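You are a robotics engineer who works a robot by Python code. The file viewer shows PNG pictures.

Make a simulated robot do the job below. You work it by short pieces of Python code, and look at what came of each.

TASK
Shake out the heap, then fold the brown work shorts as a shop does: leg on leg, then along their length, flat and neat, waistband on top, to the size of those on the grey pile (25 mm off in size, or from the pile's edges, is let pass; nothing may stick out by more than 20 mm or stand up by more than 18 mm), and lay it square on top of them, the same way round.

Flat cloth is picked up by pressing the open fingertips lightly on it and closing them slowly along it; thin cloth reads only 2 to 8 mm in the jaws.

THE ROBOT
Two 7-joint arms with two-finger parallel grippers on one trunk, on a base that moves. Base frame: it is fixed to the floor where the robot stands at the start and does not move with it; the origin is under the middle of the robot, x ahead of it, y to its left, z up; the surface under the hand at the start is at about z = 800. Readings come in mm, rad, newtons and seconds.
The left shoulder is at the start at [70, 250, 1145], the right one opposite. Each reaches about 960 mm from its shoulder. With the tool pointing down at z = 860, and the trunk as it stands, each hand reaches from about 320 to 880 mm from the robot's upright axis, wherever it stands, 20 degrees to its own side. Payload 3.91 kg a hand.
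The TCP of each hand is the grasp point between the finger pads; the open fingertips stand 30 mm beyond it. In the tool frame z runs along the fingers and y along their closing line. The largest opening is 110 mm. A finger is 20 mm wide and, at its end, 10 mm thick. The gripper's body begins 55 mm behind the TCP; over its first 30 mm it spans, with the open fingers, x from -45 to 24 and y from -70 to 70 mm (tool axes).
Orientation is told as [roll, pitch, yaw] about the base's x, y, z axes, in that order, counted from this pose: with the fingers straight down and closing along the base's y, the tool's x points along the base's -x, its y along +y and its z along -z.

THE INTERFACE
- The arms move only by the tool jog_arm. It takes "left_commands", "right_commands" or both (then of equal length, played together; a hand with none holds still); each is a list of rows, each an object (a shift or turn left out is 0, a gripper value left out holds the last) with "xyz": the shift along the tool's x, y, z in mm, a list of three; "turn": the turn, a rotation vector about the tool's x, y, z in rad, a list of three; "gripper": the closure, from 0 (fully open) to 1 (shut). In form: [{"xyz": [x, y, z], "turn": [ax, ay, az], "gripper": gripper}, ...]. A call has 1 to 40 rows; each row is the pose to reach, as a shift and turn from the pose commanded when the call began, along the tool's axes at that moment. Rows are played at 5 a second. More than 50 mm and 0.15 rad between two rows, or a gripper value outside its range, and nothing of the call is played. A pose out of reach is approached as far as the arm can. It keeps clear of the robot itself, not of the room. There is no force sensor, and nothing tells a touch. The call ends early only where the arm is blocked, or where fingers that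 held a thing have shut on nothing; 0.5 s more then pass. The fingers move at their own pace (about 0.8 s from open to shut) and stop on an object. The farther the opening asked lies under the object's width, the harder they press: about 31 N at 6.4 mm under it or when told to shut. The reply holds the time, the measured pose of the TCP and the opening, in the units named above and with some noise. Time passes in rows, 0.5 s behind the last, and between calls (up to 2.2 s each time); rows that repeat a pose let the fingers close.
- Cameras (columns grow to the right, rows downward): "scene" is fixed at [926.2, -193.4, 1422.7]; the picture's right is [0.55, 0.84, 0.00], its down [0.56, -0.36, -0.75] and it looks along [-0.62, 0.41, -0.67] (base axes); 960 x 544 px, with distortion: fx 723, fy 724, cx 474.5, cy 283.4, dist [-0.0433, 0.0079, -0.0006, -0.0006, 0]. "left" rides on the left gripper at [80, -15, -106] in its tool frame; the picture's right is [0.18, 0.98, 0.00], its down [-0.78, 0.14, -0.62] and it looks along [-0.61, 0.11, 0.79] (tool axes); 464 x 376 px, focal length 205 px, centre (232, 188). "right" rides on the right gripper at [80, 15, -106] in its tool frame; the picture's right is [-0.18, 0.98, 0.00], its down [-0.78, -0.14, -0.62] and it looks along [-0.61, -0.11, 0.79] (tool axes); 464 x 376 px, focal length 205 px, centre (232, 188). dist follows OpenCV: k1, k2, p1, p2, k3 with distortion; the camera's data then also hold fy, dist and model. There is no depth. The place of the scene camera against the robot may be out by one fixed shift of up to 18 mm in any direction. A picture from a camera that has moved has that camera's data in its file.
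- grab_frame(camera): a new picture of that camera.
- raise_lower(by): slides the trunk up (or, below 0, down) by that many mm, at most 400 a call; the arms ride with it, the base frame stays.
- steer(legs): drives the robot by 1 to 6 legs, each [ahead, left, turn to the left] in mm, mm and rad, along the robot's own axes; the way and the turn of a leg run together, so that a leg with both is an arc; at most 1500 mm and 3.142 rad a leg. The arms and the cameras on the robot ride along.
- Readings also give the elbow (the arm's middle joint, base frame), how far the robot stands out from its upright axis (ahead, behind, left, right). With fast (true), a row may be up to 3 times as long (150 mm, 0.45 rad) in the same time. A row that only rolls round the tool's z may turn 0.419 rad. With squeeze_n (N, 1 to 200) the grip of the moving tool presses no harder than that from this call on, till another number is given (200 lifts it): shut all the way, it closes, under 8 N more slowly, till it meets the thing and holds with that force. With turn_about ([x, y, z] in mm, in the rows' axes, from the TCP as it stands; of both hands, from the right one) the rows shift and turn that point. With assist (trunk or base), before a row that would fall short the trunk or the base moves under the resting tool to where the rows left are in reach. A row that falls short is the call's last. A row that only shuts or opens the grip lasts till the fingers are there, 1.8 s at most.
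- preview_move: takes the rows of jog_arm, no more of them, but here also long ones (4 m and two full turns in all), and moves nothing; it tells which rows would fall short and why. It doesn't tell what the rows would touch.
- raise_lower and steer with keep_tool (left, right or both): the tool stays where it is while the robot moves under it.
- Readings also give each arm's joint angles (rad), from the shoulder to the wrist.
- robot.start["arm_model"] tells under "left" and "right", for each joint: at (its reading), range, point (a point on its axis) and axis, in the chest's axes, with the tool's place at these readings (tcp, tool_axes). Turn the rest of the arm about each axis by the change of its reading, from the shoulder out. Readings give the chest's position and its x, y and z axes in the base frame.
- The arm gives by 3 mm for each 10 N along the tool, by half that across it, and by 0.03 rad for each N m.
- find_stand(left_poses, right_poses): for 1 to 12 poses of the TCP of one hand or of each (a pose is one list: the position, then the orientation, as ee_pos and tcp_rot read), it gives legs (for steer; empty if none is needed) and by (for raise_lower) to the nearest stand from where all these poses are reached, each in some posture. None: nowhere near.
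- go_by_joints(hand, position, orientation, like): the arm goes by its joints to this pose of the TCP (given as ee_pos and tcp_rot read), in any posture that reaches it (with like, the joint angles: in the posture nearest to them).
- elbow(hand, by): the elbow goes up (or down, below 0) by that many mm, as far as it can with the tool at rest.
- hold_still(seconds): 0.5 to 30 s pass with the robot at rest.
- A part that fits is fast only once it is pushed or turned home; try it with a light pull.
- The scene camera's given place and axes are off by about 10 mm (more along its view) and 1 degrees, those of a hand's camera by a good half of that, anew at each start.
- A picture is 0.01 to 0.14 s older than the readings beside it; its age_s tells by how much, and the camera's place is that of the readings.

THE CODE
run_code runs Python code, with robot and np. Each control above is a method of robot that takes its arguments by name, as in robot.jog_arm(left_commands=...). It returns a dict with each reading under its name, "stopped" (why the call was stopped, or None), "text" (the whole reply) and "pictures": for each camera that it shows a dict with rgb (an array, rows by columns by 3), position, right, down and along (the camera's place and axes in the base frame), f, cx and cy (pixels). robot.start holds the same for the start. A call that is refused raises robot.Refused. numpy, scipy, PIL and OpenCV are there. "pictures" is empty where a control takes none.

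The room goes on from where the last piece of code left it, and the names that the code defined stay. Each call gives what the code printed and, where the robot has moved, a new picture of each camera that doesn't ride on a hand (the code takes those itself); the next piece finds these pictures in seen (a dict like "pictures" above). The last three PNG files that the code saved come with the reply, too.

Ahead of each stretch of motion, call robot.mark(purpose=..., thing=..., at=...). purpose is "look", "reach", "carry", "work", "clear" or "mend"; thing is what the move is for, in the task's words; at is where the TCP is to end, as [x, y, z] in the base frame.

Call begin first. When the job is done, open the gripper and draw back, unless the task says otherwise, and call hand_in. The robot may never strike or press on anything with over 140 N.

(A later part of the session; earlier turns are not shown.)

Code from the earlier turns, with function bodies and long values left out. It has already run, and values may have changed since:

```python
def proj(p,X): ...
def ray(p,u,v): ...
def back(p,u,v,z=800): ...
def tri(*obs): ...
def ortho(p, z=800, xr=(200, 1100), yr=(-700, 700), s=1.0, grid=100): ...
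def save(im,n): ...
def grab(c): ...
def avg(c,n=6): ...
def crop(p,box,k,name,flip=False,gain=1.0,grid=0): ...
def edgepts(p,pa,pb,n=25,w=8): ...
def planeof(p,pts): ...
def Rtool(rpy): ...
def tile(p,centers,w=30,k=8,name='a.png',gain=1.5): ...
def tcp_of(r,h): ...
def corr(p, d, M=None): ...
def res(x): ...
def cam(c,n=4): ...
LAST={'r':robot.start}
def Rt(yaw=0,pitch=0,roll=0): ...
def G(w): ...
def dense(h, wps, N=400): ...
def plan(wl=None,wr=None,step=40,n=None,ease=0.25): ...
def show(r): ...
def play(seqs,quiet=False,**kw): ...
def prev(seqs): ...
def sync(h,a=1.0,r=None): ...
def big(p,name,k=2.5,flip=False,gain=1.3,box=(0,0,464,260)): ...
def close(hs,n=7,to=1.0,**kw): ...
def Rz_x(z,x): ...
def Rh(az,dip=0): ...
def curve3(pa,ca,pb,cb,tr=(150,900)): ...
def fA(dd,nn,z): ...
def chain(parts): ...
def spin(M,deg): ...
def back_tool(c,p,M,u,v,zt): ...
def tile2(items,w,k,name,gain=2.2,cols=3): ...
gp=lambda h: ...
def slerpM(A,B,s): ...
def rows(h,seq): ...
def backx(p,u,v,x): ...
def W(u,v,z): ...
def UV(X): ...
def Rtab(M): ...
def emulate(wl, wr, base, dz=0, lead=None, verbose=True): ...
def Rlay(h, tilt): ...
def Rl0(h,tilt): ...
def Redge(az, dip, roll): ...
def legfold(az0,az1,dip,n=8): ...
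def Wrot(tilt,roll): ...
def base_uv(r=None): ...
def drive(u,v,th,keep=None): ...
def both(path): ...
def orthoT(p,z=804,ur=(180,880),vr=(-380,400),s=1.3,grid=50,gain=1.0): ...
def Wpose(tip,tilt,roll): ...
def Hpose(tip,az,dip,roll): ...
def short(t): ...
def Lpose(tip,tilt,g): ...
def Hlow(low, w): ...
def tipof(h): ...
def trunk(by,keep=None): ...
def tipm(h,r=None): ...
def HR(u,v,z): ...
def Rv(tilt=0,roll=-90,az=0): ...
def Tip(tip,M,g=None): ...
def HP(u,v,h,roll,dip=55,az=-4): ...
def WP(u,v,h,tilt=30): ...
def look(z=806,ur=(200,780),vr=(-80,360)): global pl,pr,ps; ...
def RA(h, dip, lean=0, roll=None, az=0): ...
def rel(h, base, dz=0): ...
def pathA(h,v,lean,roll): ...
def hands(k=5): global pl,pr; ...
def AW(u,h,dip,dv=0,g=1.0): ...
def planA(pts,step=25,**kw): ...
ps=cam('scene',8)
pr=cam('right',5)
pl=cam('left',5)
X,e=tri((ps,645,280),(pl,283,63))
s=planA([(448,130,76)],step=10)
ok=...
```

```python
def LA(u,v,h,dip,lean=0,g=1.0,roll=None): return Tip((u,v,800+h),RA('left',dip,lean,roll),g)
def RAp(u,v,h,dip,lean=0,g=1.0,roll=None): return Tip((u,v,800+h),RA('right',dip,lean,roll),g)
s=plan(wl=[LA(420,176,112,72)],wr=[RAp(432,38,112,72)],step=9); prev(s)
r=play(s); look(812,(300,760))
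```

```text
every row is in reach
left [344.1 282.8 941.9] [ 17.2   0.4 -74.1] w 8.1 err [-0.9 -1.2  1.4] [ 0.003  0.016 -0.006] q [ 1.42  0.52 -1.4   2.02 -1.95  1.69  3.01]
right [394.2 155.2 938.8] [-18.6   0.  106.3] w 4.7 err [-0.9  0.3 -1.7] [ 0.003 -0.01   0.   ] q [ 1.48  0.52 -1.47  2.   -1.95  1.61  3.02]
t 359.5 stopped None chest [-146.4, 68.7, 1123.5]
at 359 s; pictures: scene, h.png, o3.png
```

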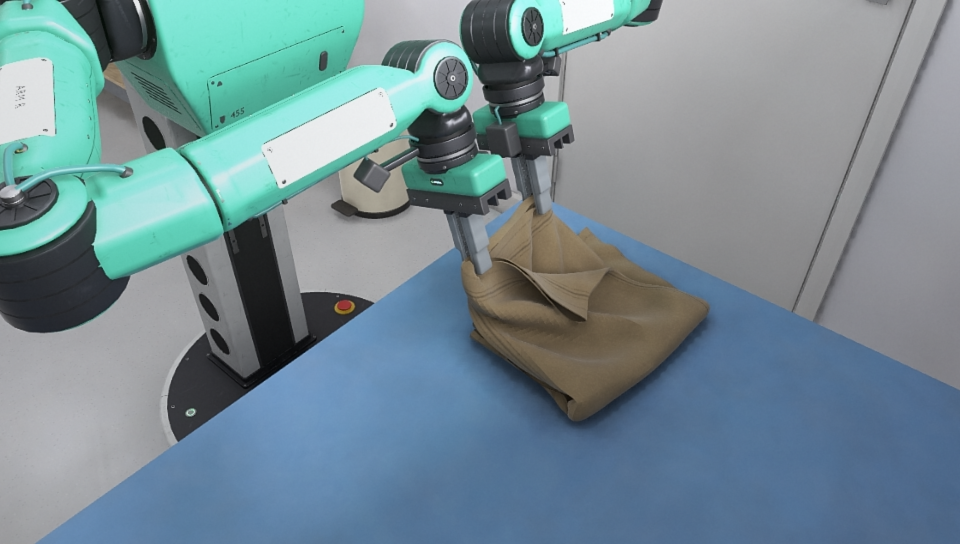

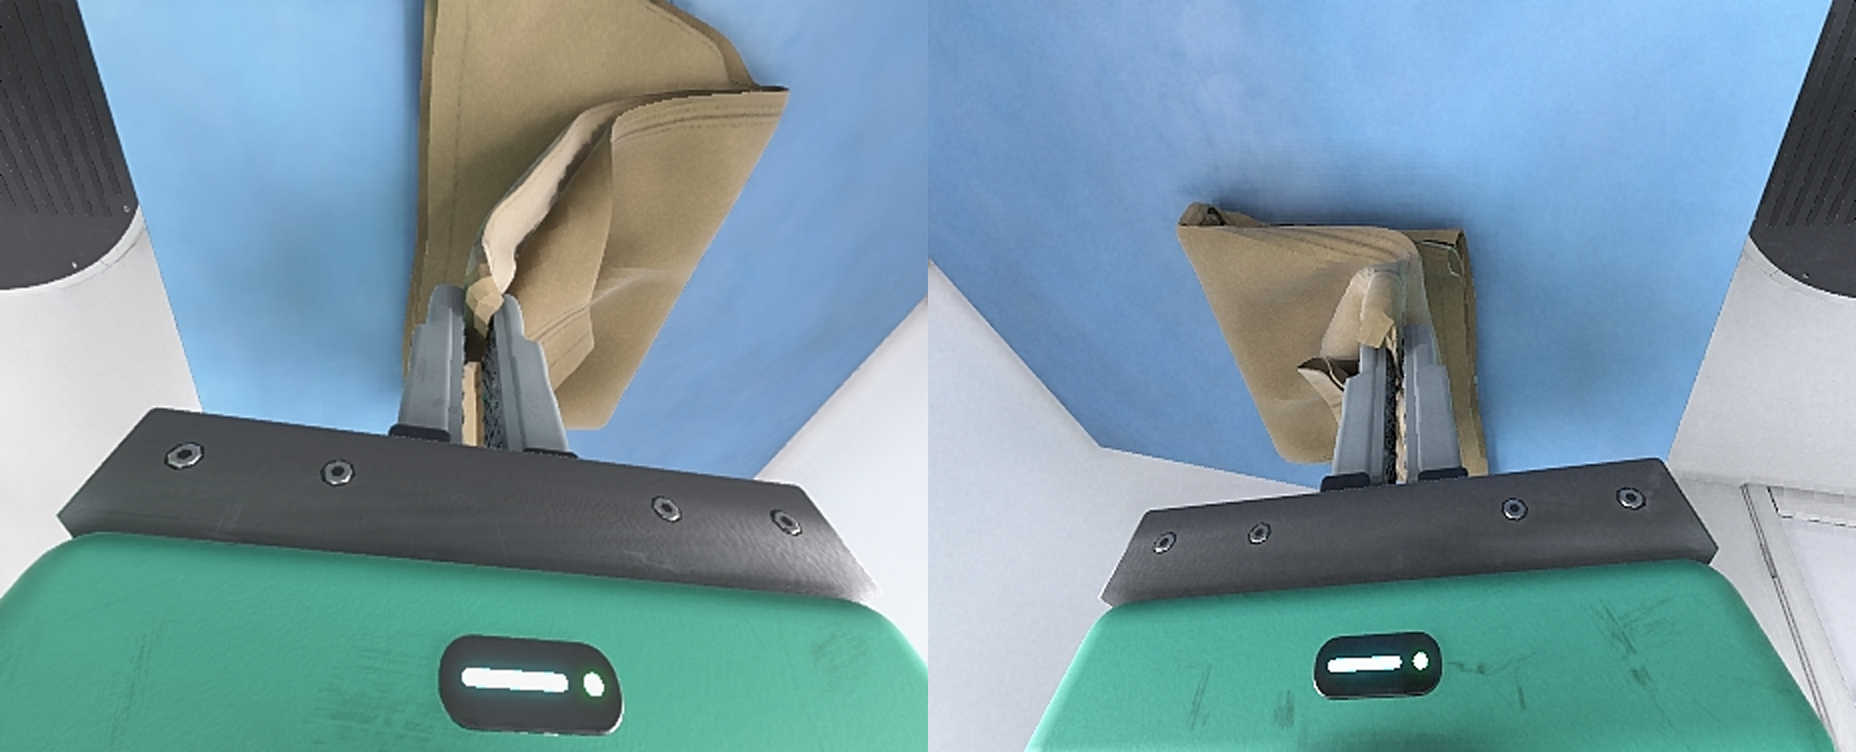

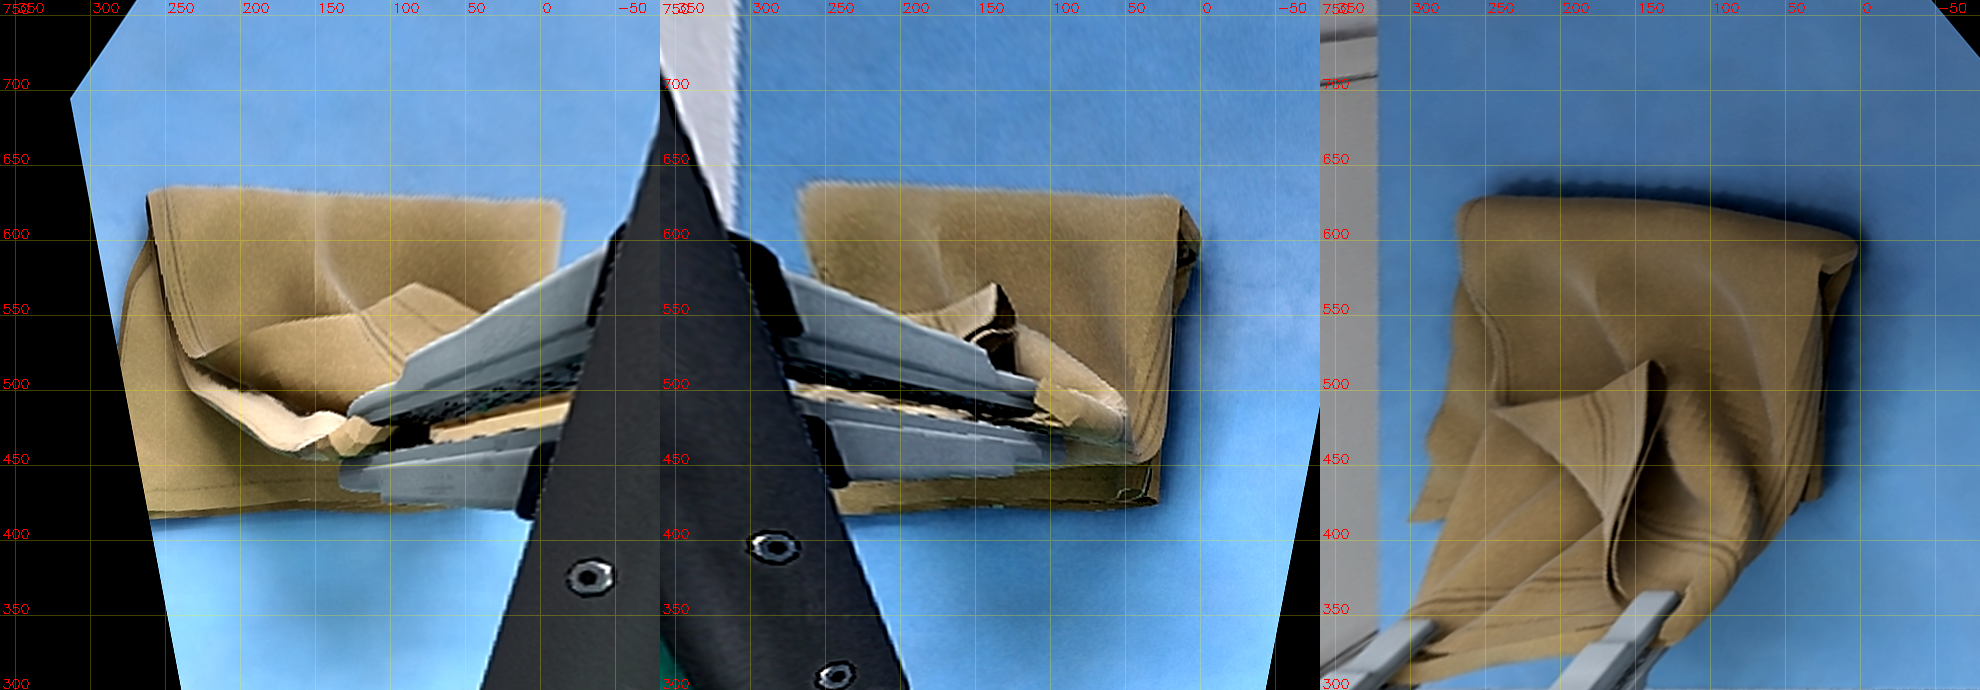

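```python
print(LAST['r']['left_elbow'] if 'left_elbow' in LAST['r'] else [k for k in LAST['r'] if 'elbow' in k], LAST['r'].get('right_elbow'))
s=plan(wl=[LA(402,176,66,69),LA(392,176,24,66)],wr=[RAp(410,38,70,69),RAp(397,38,32,66)],step=12); rp=prev(s)
if 'every row' in rp['text']:
    r=play(s); look(815,(280,720)); crop(ps,(420,190,740,445),4,'c.png',gain=1.6,grid=10)
```

```text
[135.9, 599.1, 1075.0] [378.0, -230.1, 1093.2]
every row is in reach
left [312.6 273.9 852.7] [ 23.1   0.5 -74. ] w 4.3 err [-2.7 -1.5  1.3] [ 0.004  0.018 -0.004] q [ 1.09  0.52 -1.34  2.13 -2.35  1.74  3.01]
right [358.5 145.  857.6] [-24.2   0.  106.2] w 4.7 err [-0.2  0.7 -1.8] [ 0.001 -0.003 -0.002] q [ 1.11  0.52 -1.34  2.12 -2.35  1.72  3.02]
t 362.0 stopped None chest [-147.3, 68.3, 1122.7]
at 362 s; pictures: scene, h.png, o3.png, c.png
```

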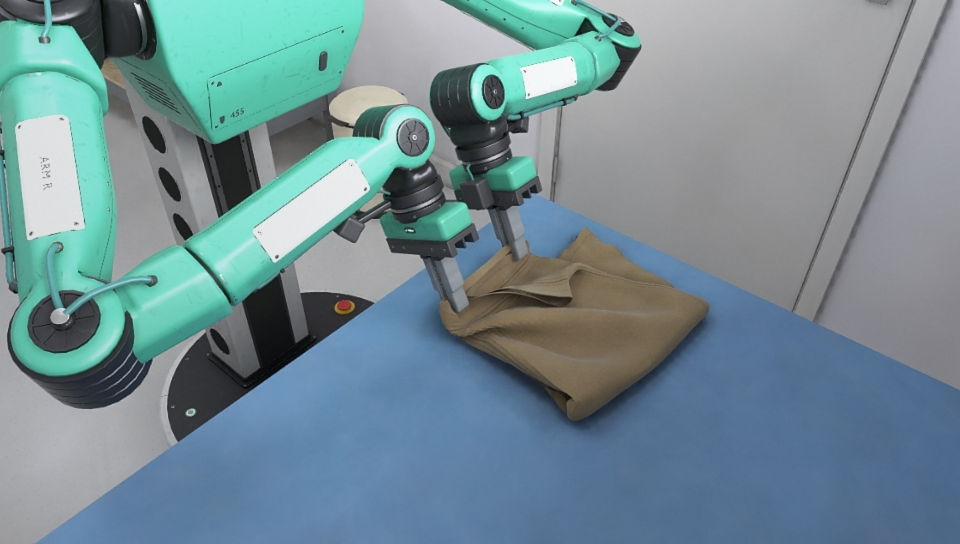

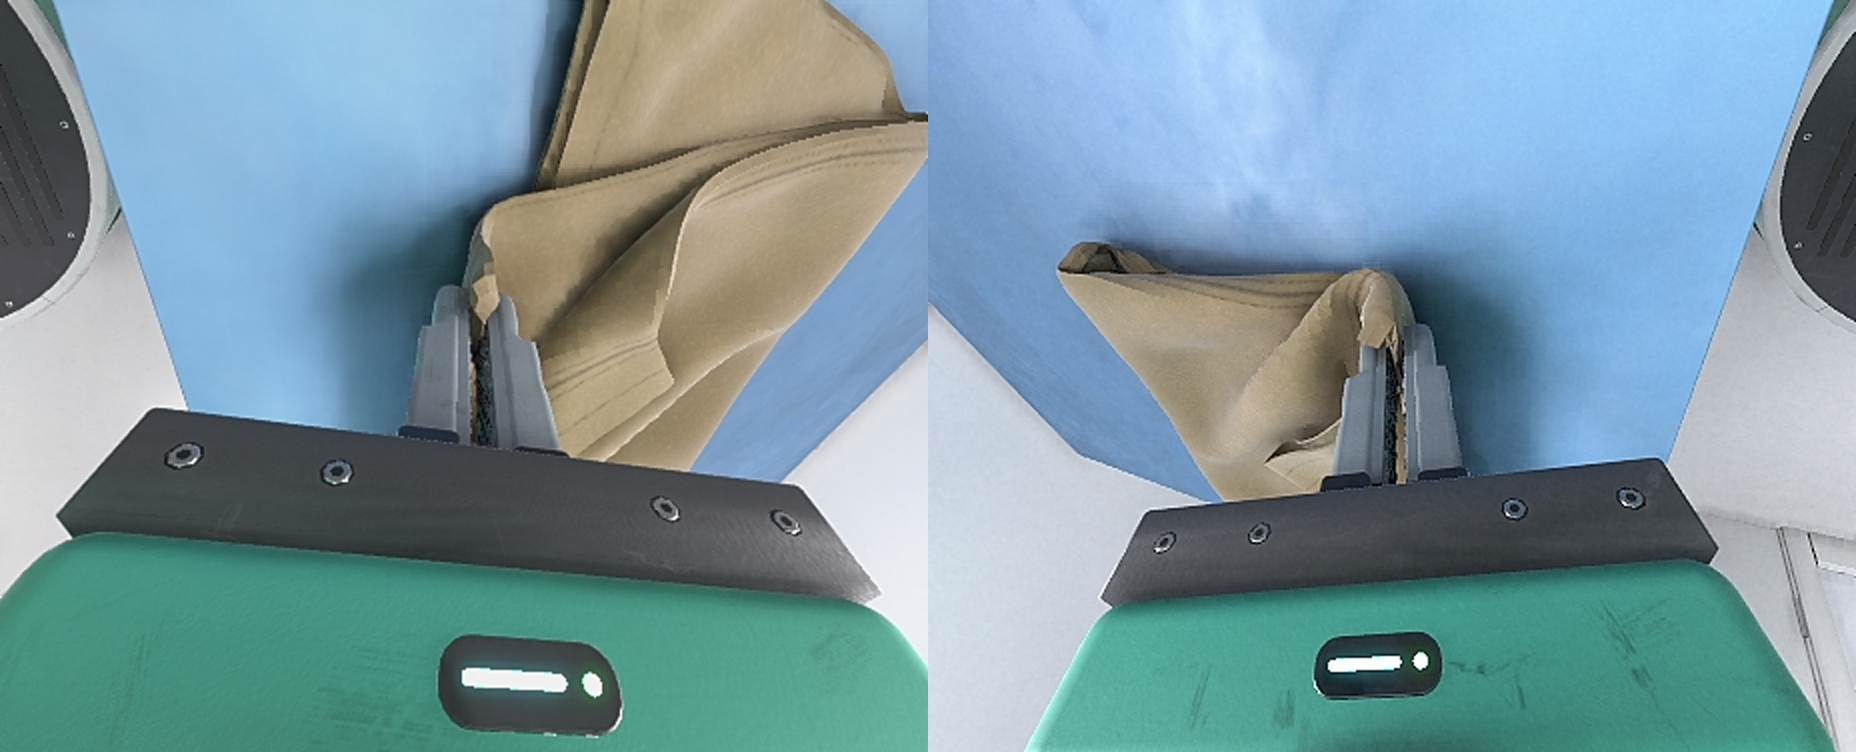

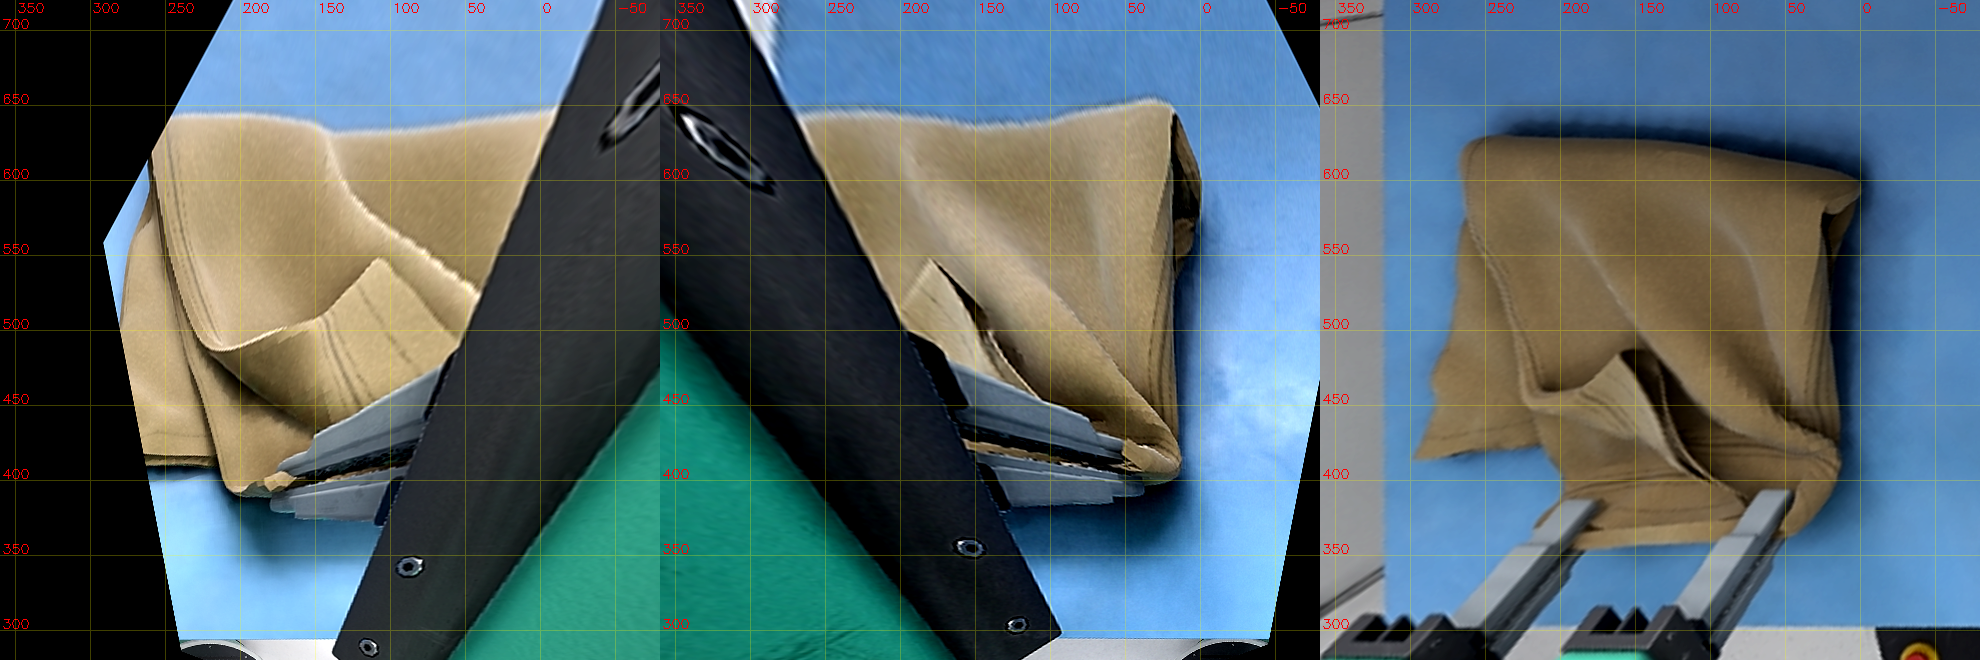

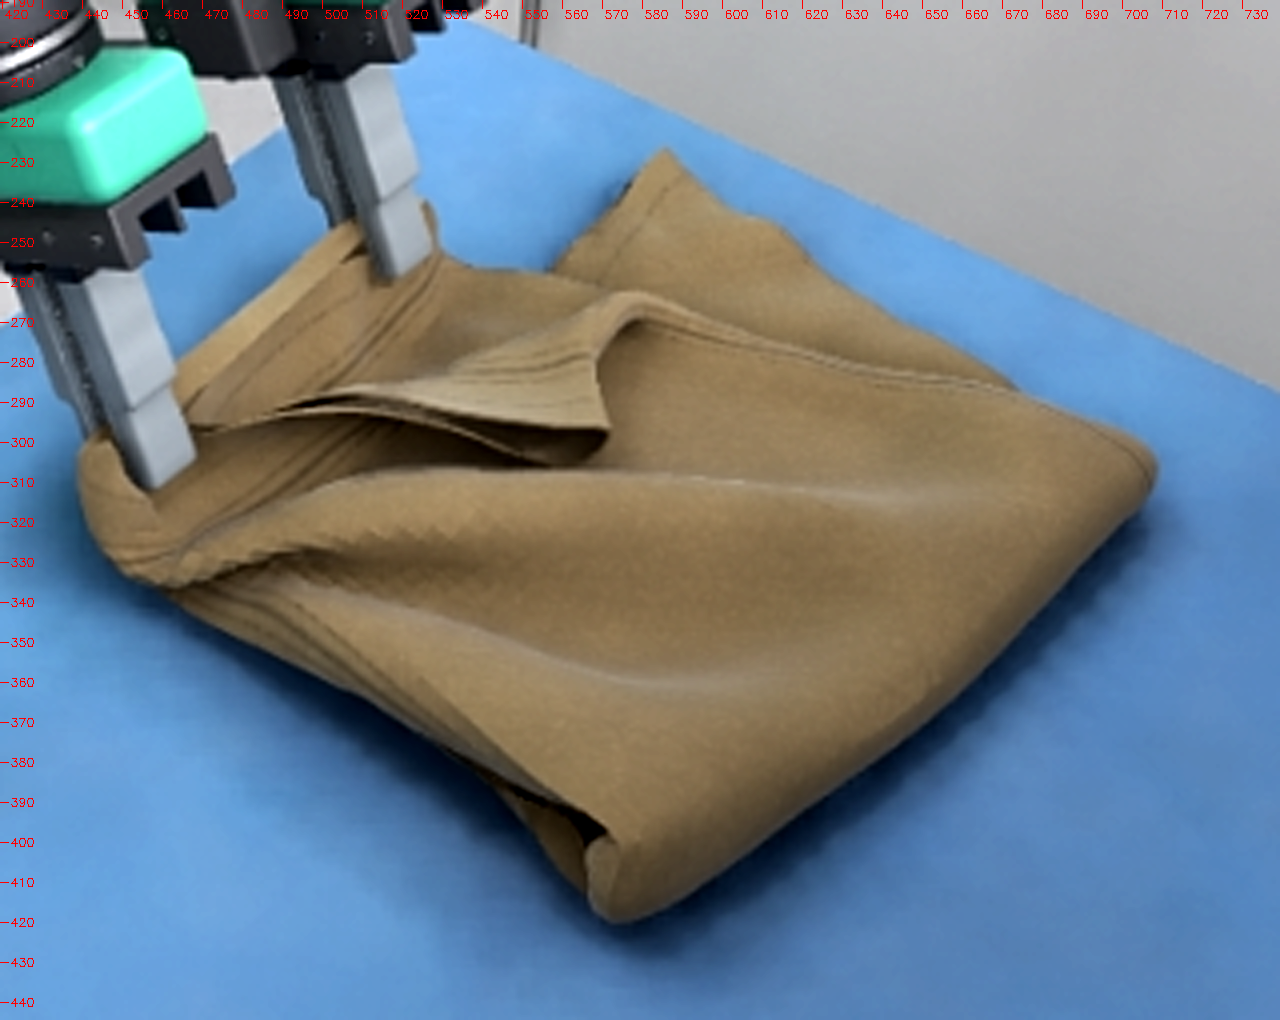

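```python
print(LAST['r']['left_elbow'], LAST['r']['right_elbow'], UV(np.array(LAST['r']['right_elbow'])))
ps=cam('scene',8); pr=cam('right',5); pl=cam('left',5)
crop(ps,(430,230,630,350),7,'c.png',gain=1.8,grid=10)
crop(pl,(220,50,420,240),6,'c3.png',gain=1.5,grid=10)
crop(pr,(110,110,270,250),6,'c2.png',gain=1.5,grid=10)
```

```text
[102.9, 590.0, 963.1] [346.0, -236.9, 969.0] [ 265.761 -324.359  969.   ]
at 362 s; pictures: c.png, c3.png, c2.png
```

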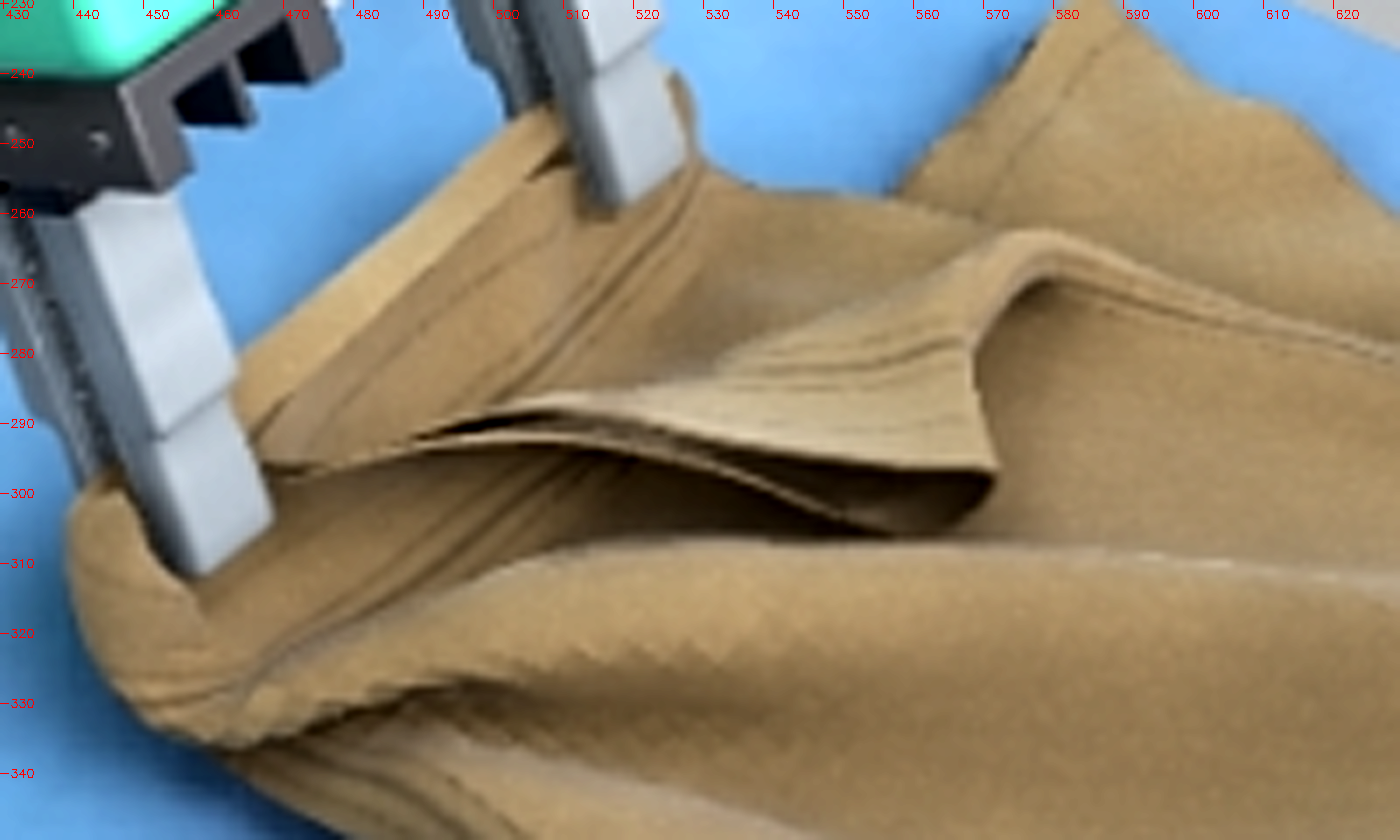

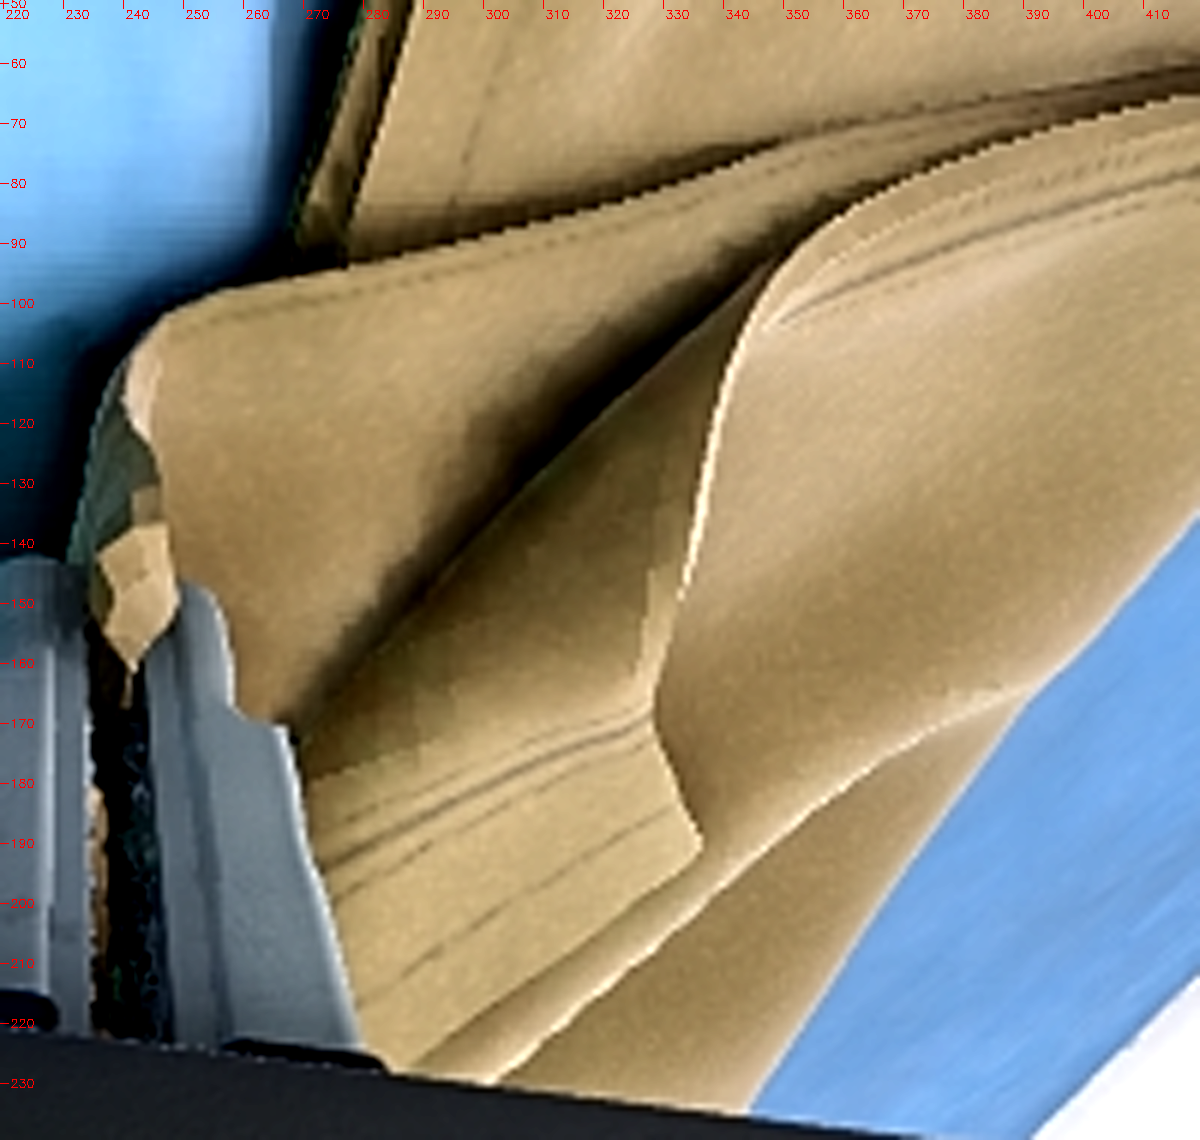

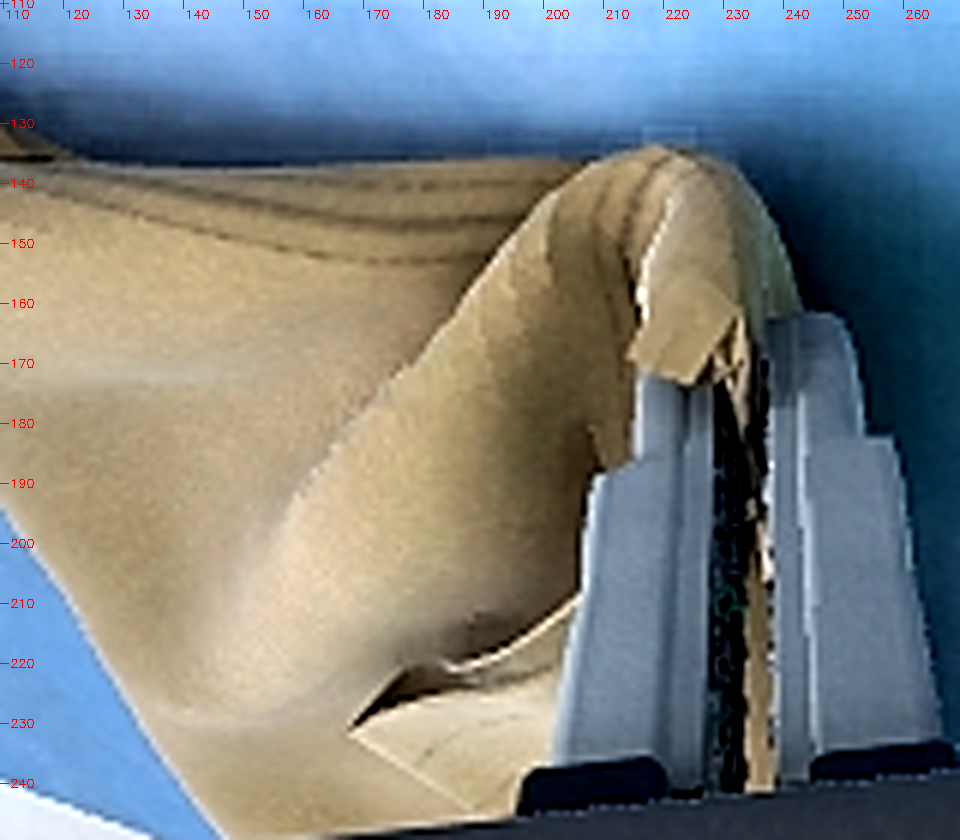

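```python
for n,o in dict(tip=((ps,571.5,297),(pl,336,191),(pr,168,231)),seam=((ps,567.5,278),(pl,328,168)),root=((ps,580,264),(pl,343,105))).items():
    X,e=tri(*o); print(n,UV(X).round(),e)
X=curve3(ps,[(560,279),(550,282),(540,283),(532,283.5)],pl,[(328,168),(310,175),(290,184),(273,195),(255,206)],tr=(600,1000)); print(np.array([UV(x) for x in X]).round(0))
X=curve3(ps,[(510,307),(540,307),(570,307),(600,309),(630,311)],pl,[(302,229),(320,213),(340,196),(360,180),(380,169),(392,164)],tr=(600,1000)); print(np.array([UV(x) for x in X]).round(0))
X=curve3(ps,[(560,296),(545,295),(530,292),(515,288),(500,288)],pr,[(168,231),(176,227),(186,225),(195,224),(204,222),(215,215),(230,200)],tr=(600,1000)); print(np.array([UV(x) for x in X]).round(0))
```

```text
tip [502. 134. 841.] [array([1.4, 1.4]), array([-0.5,  2. ]), array([1.4, 1.2])]
seam [474. 165. 839.] [array([ 0.6, -0.2]), array([-0.9,  0.4])]
root [465. 213. 828.] [array([ 2.6, -1.5]), array([-5.5,  2.9])]
(560, 279) [403. 283. 836.] 0.3
(550, 282) [396. 272. 832.] 0.0
(540, 283) [389. 262. 829.] 0.3
(532, 283.5) [384. 254. 829.] 0.3
[[466. 159. 836.]
 [457. 150. 832.]
 [447. 143. 829.]
 [439. 136. 829.]]
(510, 307) [417. 195. 843.] 27.5
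(540, 307) [436. 225. 843.] 0.3
(570, 307) [454. 257. 841.] 0.1
(600, 309) [474. 288. 838.] 0.2
(630, 311) [498. 314. 840.] 0.1
[[455.  71. 843.]
 [482.  94. 843.]
 [508. 120. 841.]
 [536. 143. 838.]
 [566. 161. 840.]]
(560, 296) [438. 254. 849.] 0.2
(545, 295) [428. 239. 849.] 0.0
(530, 292) [418. 223. 854.] 0.0
(515, 288) [409. 208. 862.] 0.1
(500, 288) [388. 201. 849.] 0.1
[[492. 121. 849.]
 [478. 109. 849.]
 [464.  97. 854.]
 [451.  85. 862.]
 [428.  84. 849.]]
at 362 s; pictures: none, as the robot has not moved
```

```python
def LZ(u,v,h,dip,az,g): return Tip((u,v,800+h),Redge(az,dip,-90),g)
robot.mark(purpose="mend",thing="curled waist corner of the brown work shorts",at=[float(x) for x in LZ(468,166,22,86,-28,0)[0]])
p1=dict(wl=[LZ(381,176,22,66,-3,G(26))],n=3)
p2=dict(wl=[LZ(350,180,20,68,-14,G(28)),LZ(350,184,62,72,-22,G(45)),LZ(425,178,92,82,-28,G(70)),LZ(468,167,72,86,-28,G(74))],step=24)
sq,ok=chain([p1,p2])
if ok:
    play(sq[0],quiet=True); r=play(sq[1]); look(830,(280,720)); crop(ps,(420,190,740,445),4,'c.png',gain=1.6,grid=10)
```

```text
every row is in reach
left [398.7 289.7 902.1] [   3.2    0.3 -102. ] w 72.3 err [-1.7 -2.2  0.2] [ 0.008  0.012 -0.004] q [ 1.29  0.43 -1.27  1.7  -1.86  1.74  2.28]
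right [358.7 144.6 857.4] [-24.2   0.  106.2] w 4.7 err [-0.   0.3 -2. ] [ 0.001 -0.003 -0.002] q [ 1.11  0.52 -1.34  2.12 -2.35  1.73  3.02]
t 366.4 stopped None chest [-146.6, 68.5, 1122.3]
at 366 s; pictures: scene, h.png, o3.png, c.png
```

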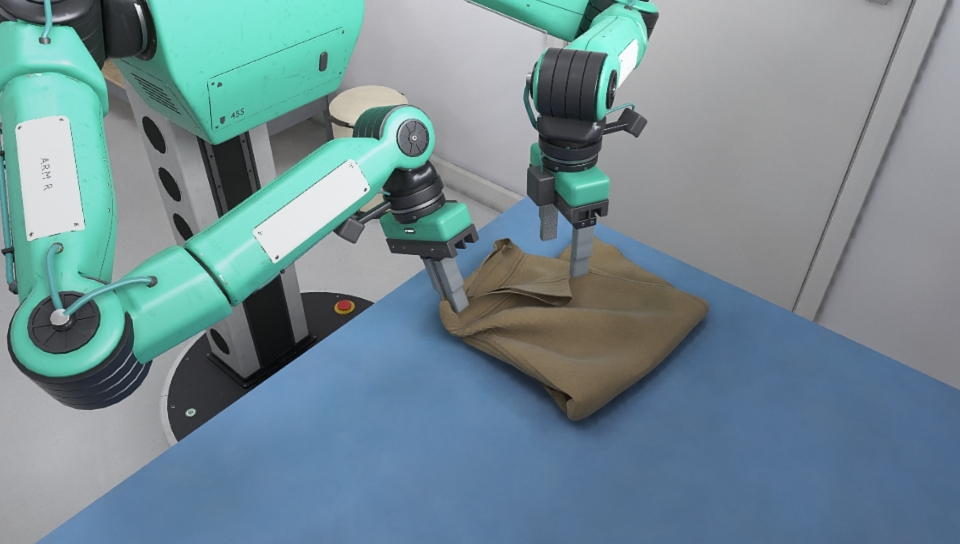

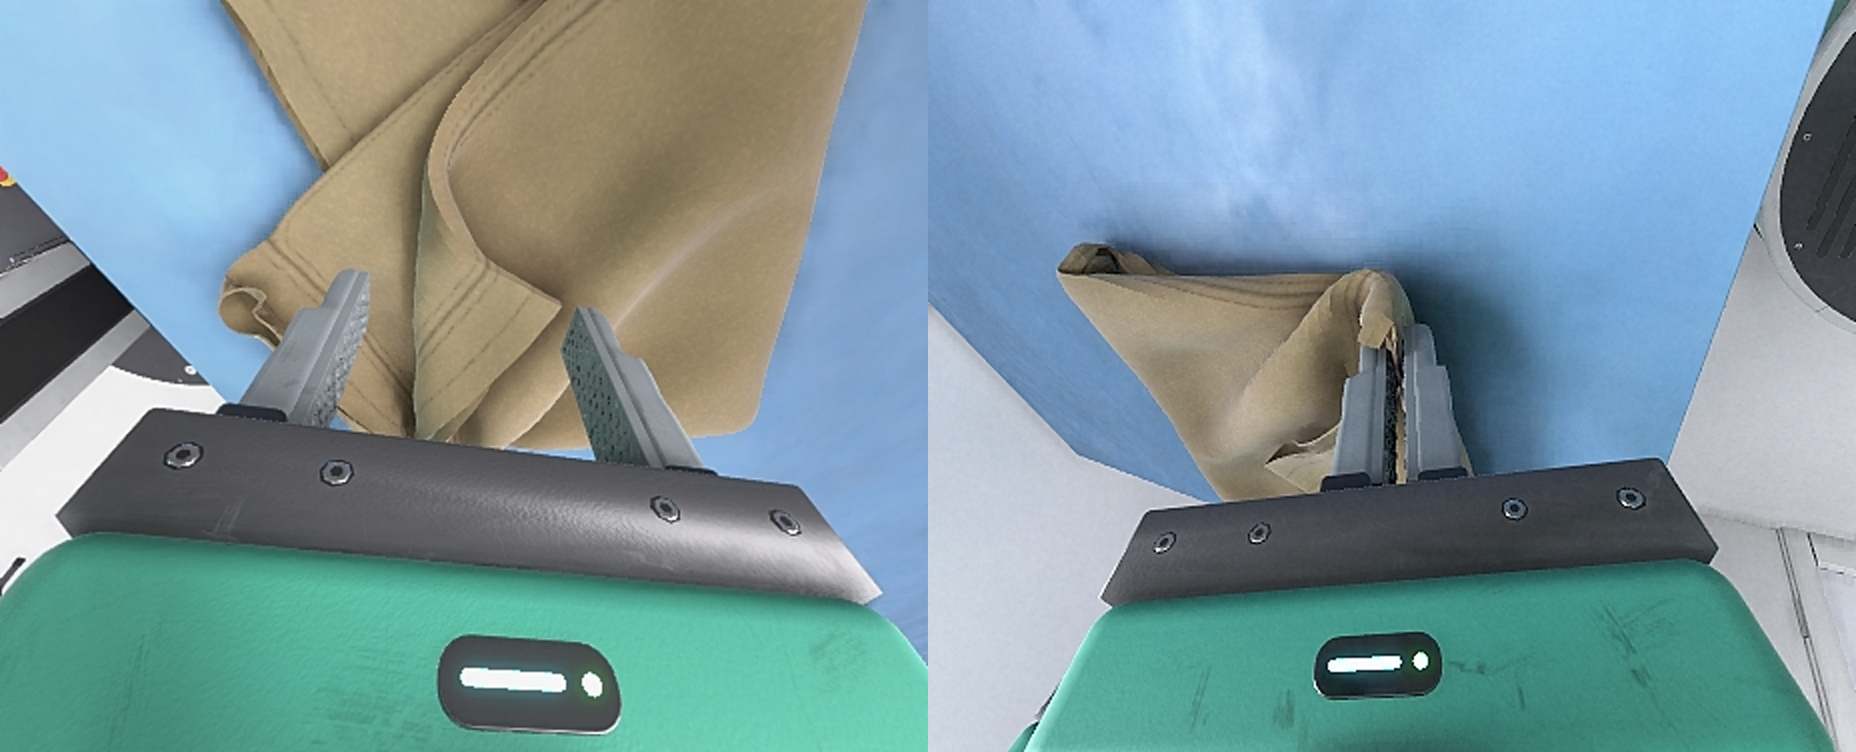

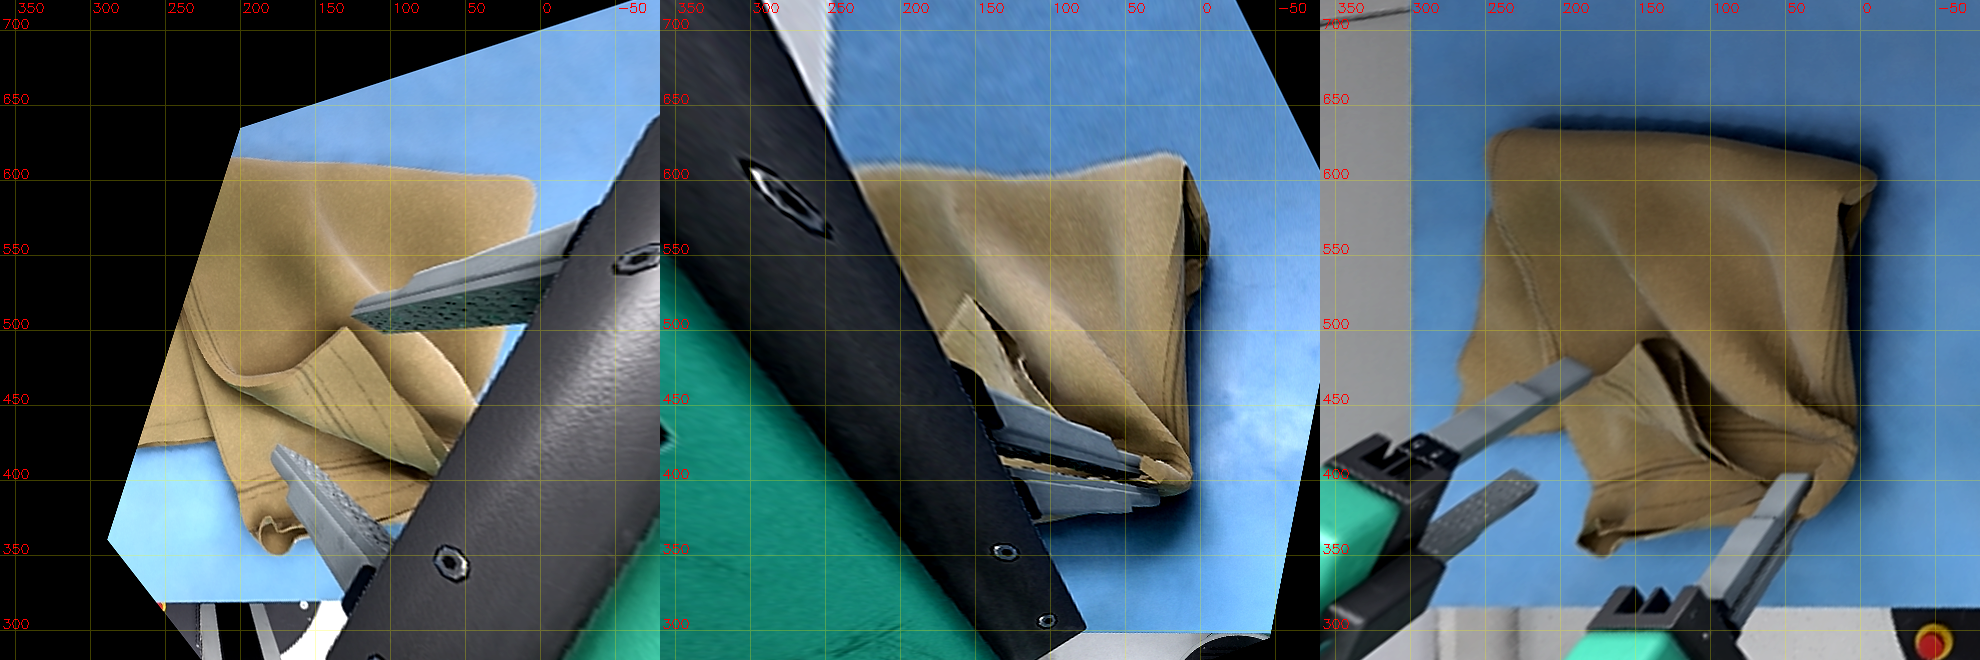

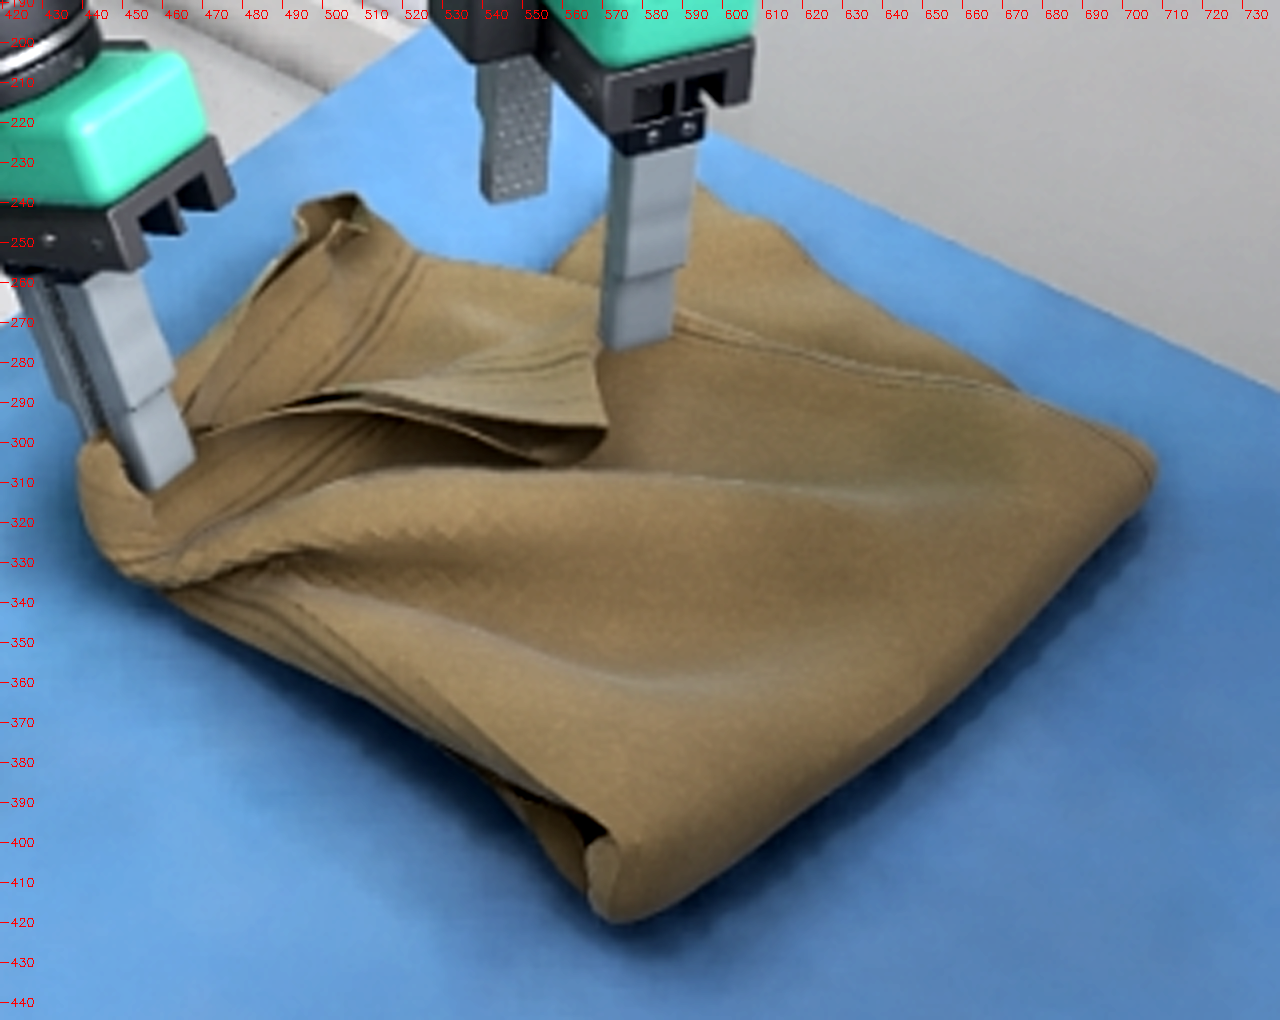

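```python
ps=cam('scene',8); pl=cam('left',6)
crop(ps,(450,220,560,310),10,'c.png',gain=1.8,grid=10)
crop(pl,(90,95,220,215),8,'c3.png',gain=1.5,grid=10)
crop(pl,(180,60,340,230),6,'c2.png',gain=1.5,grid=10)
```

```text
at 366 s; pictures: c.png, c3.png, c2.png
```

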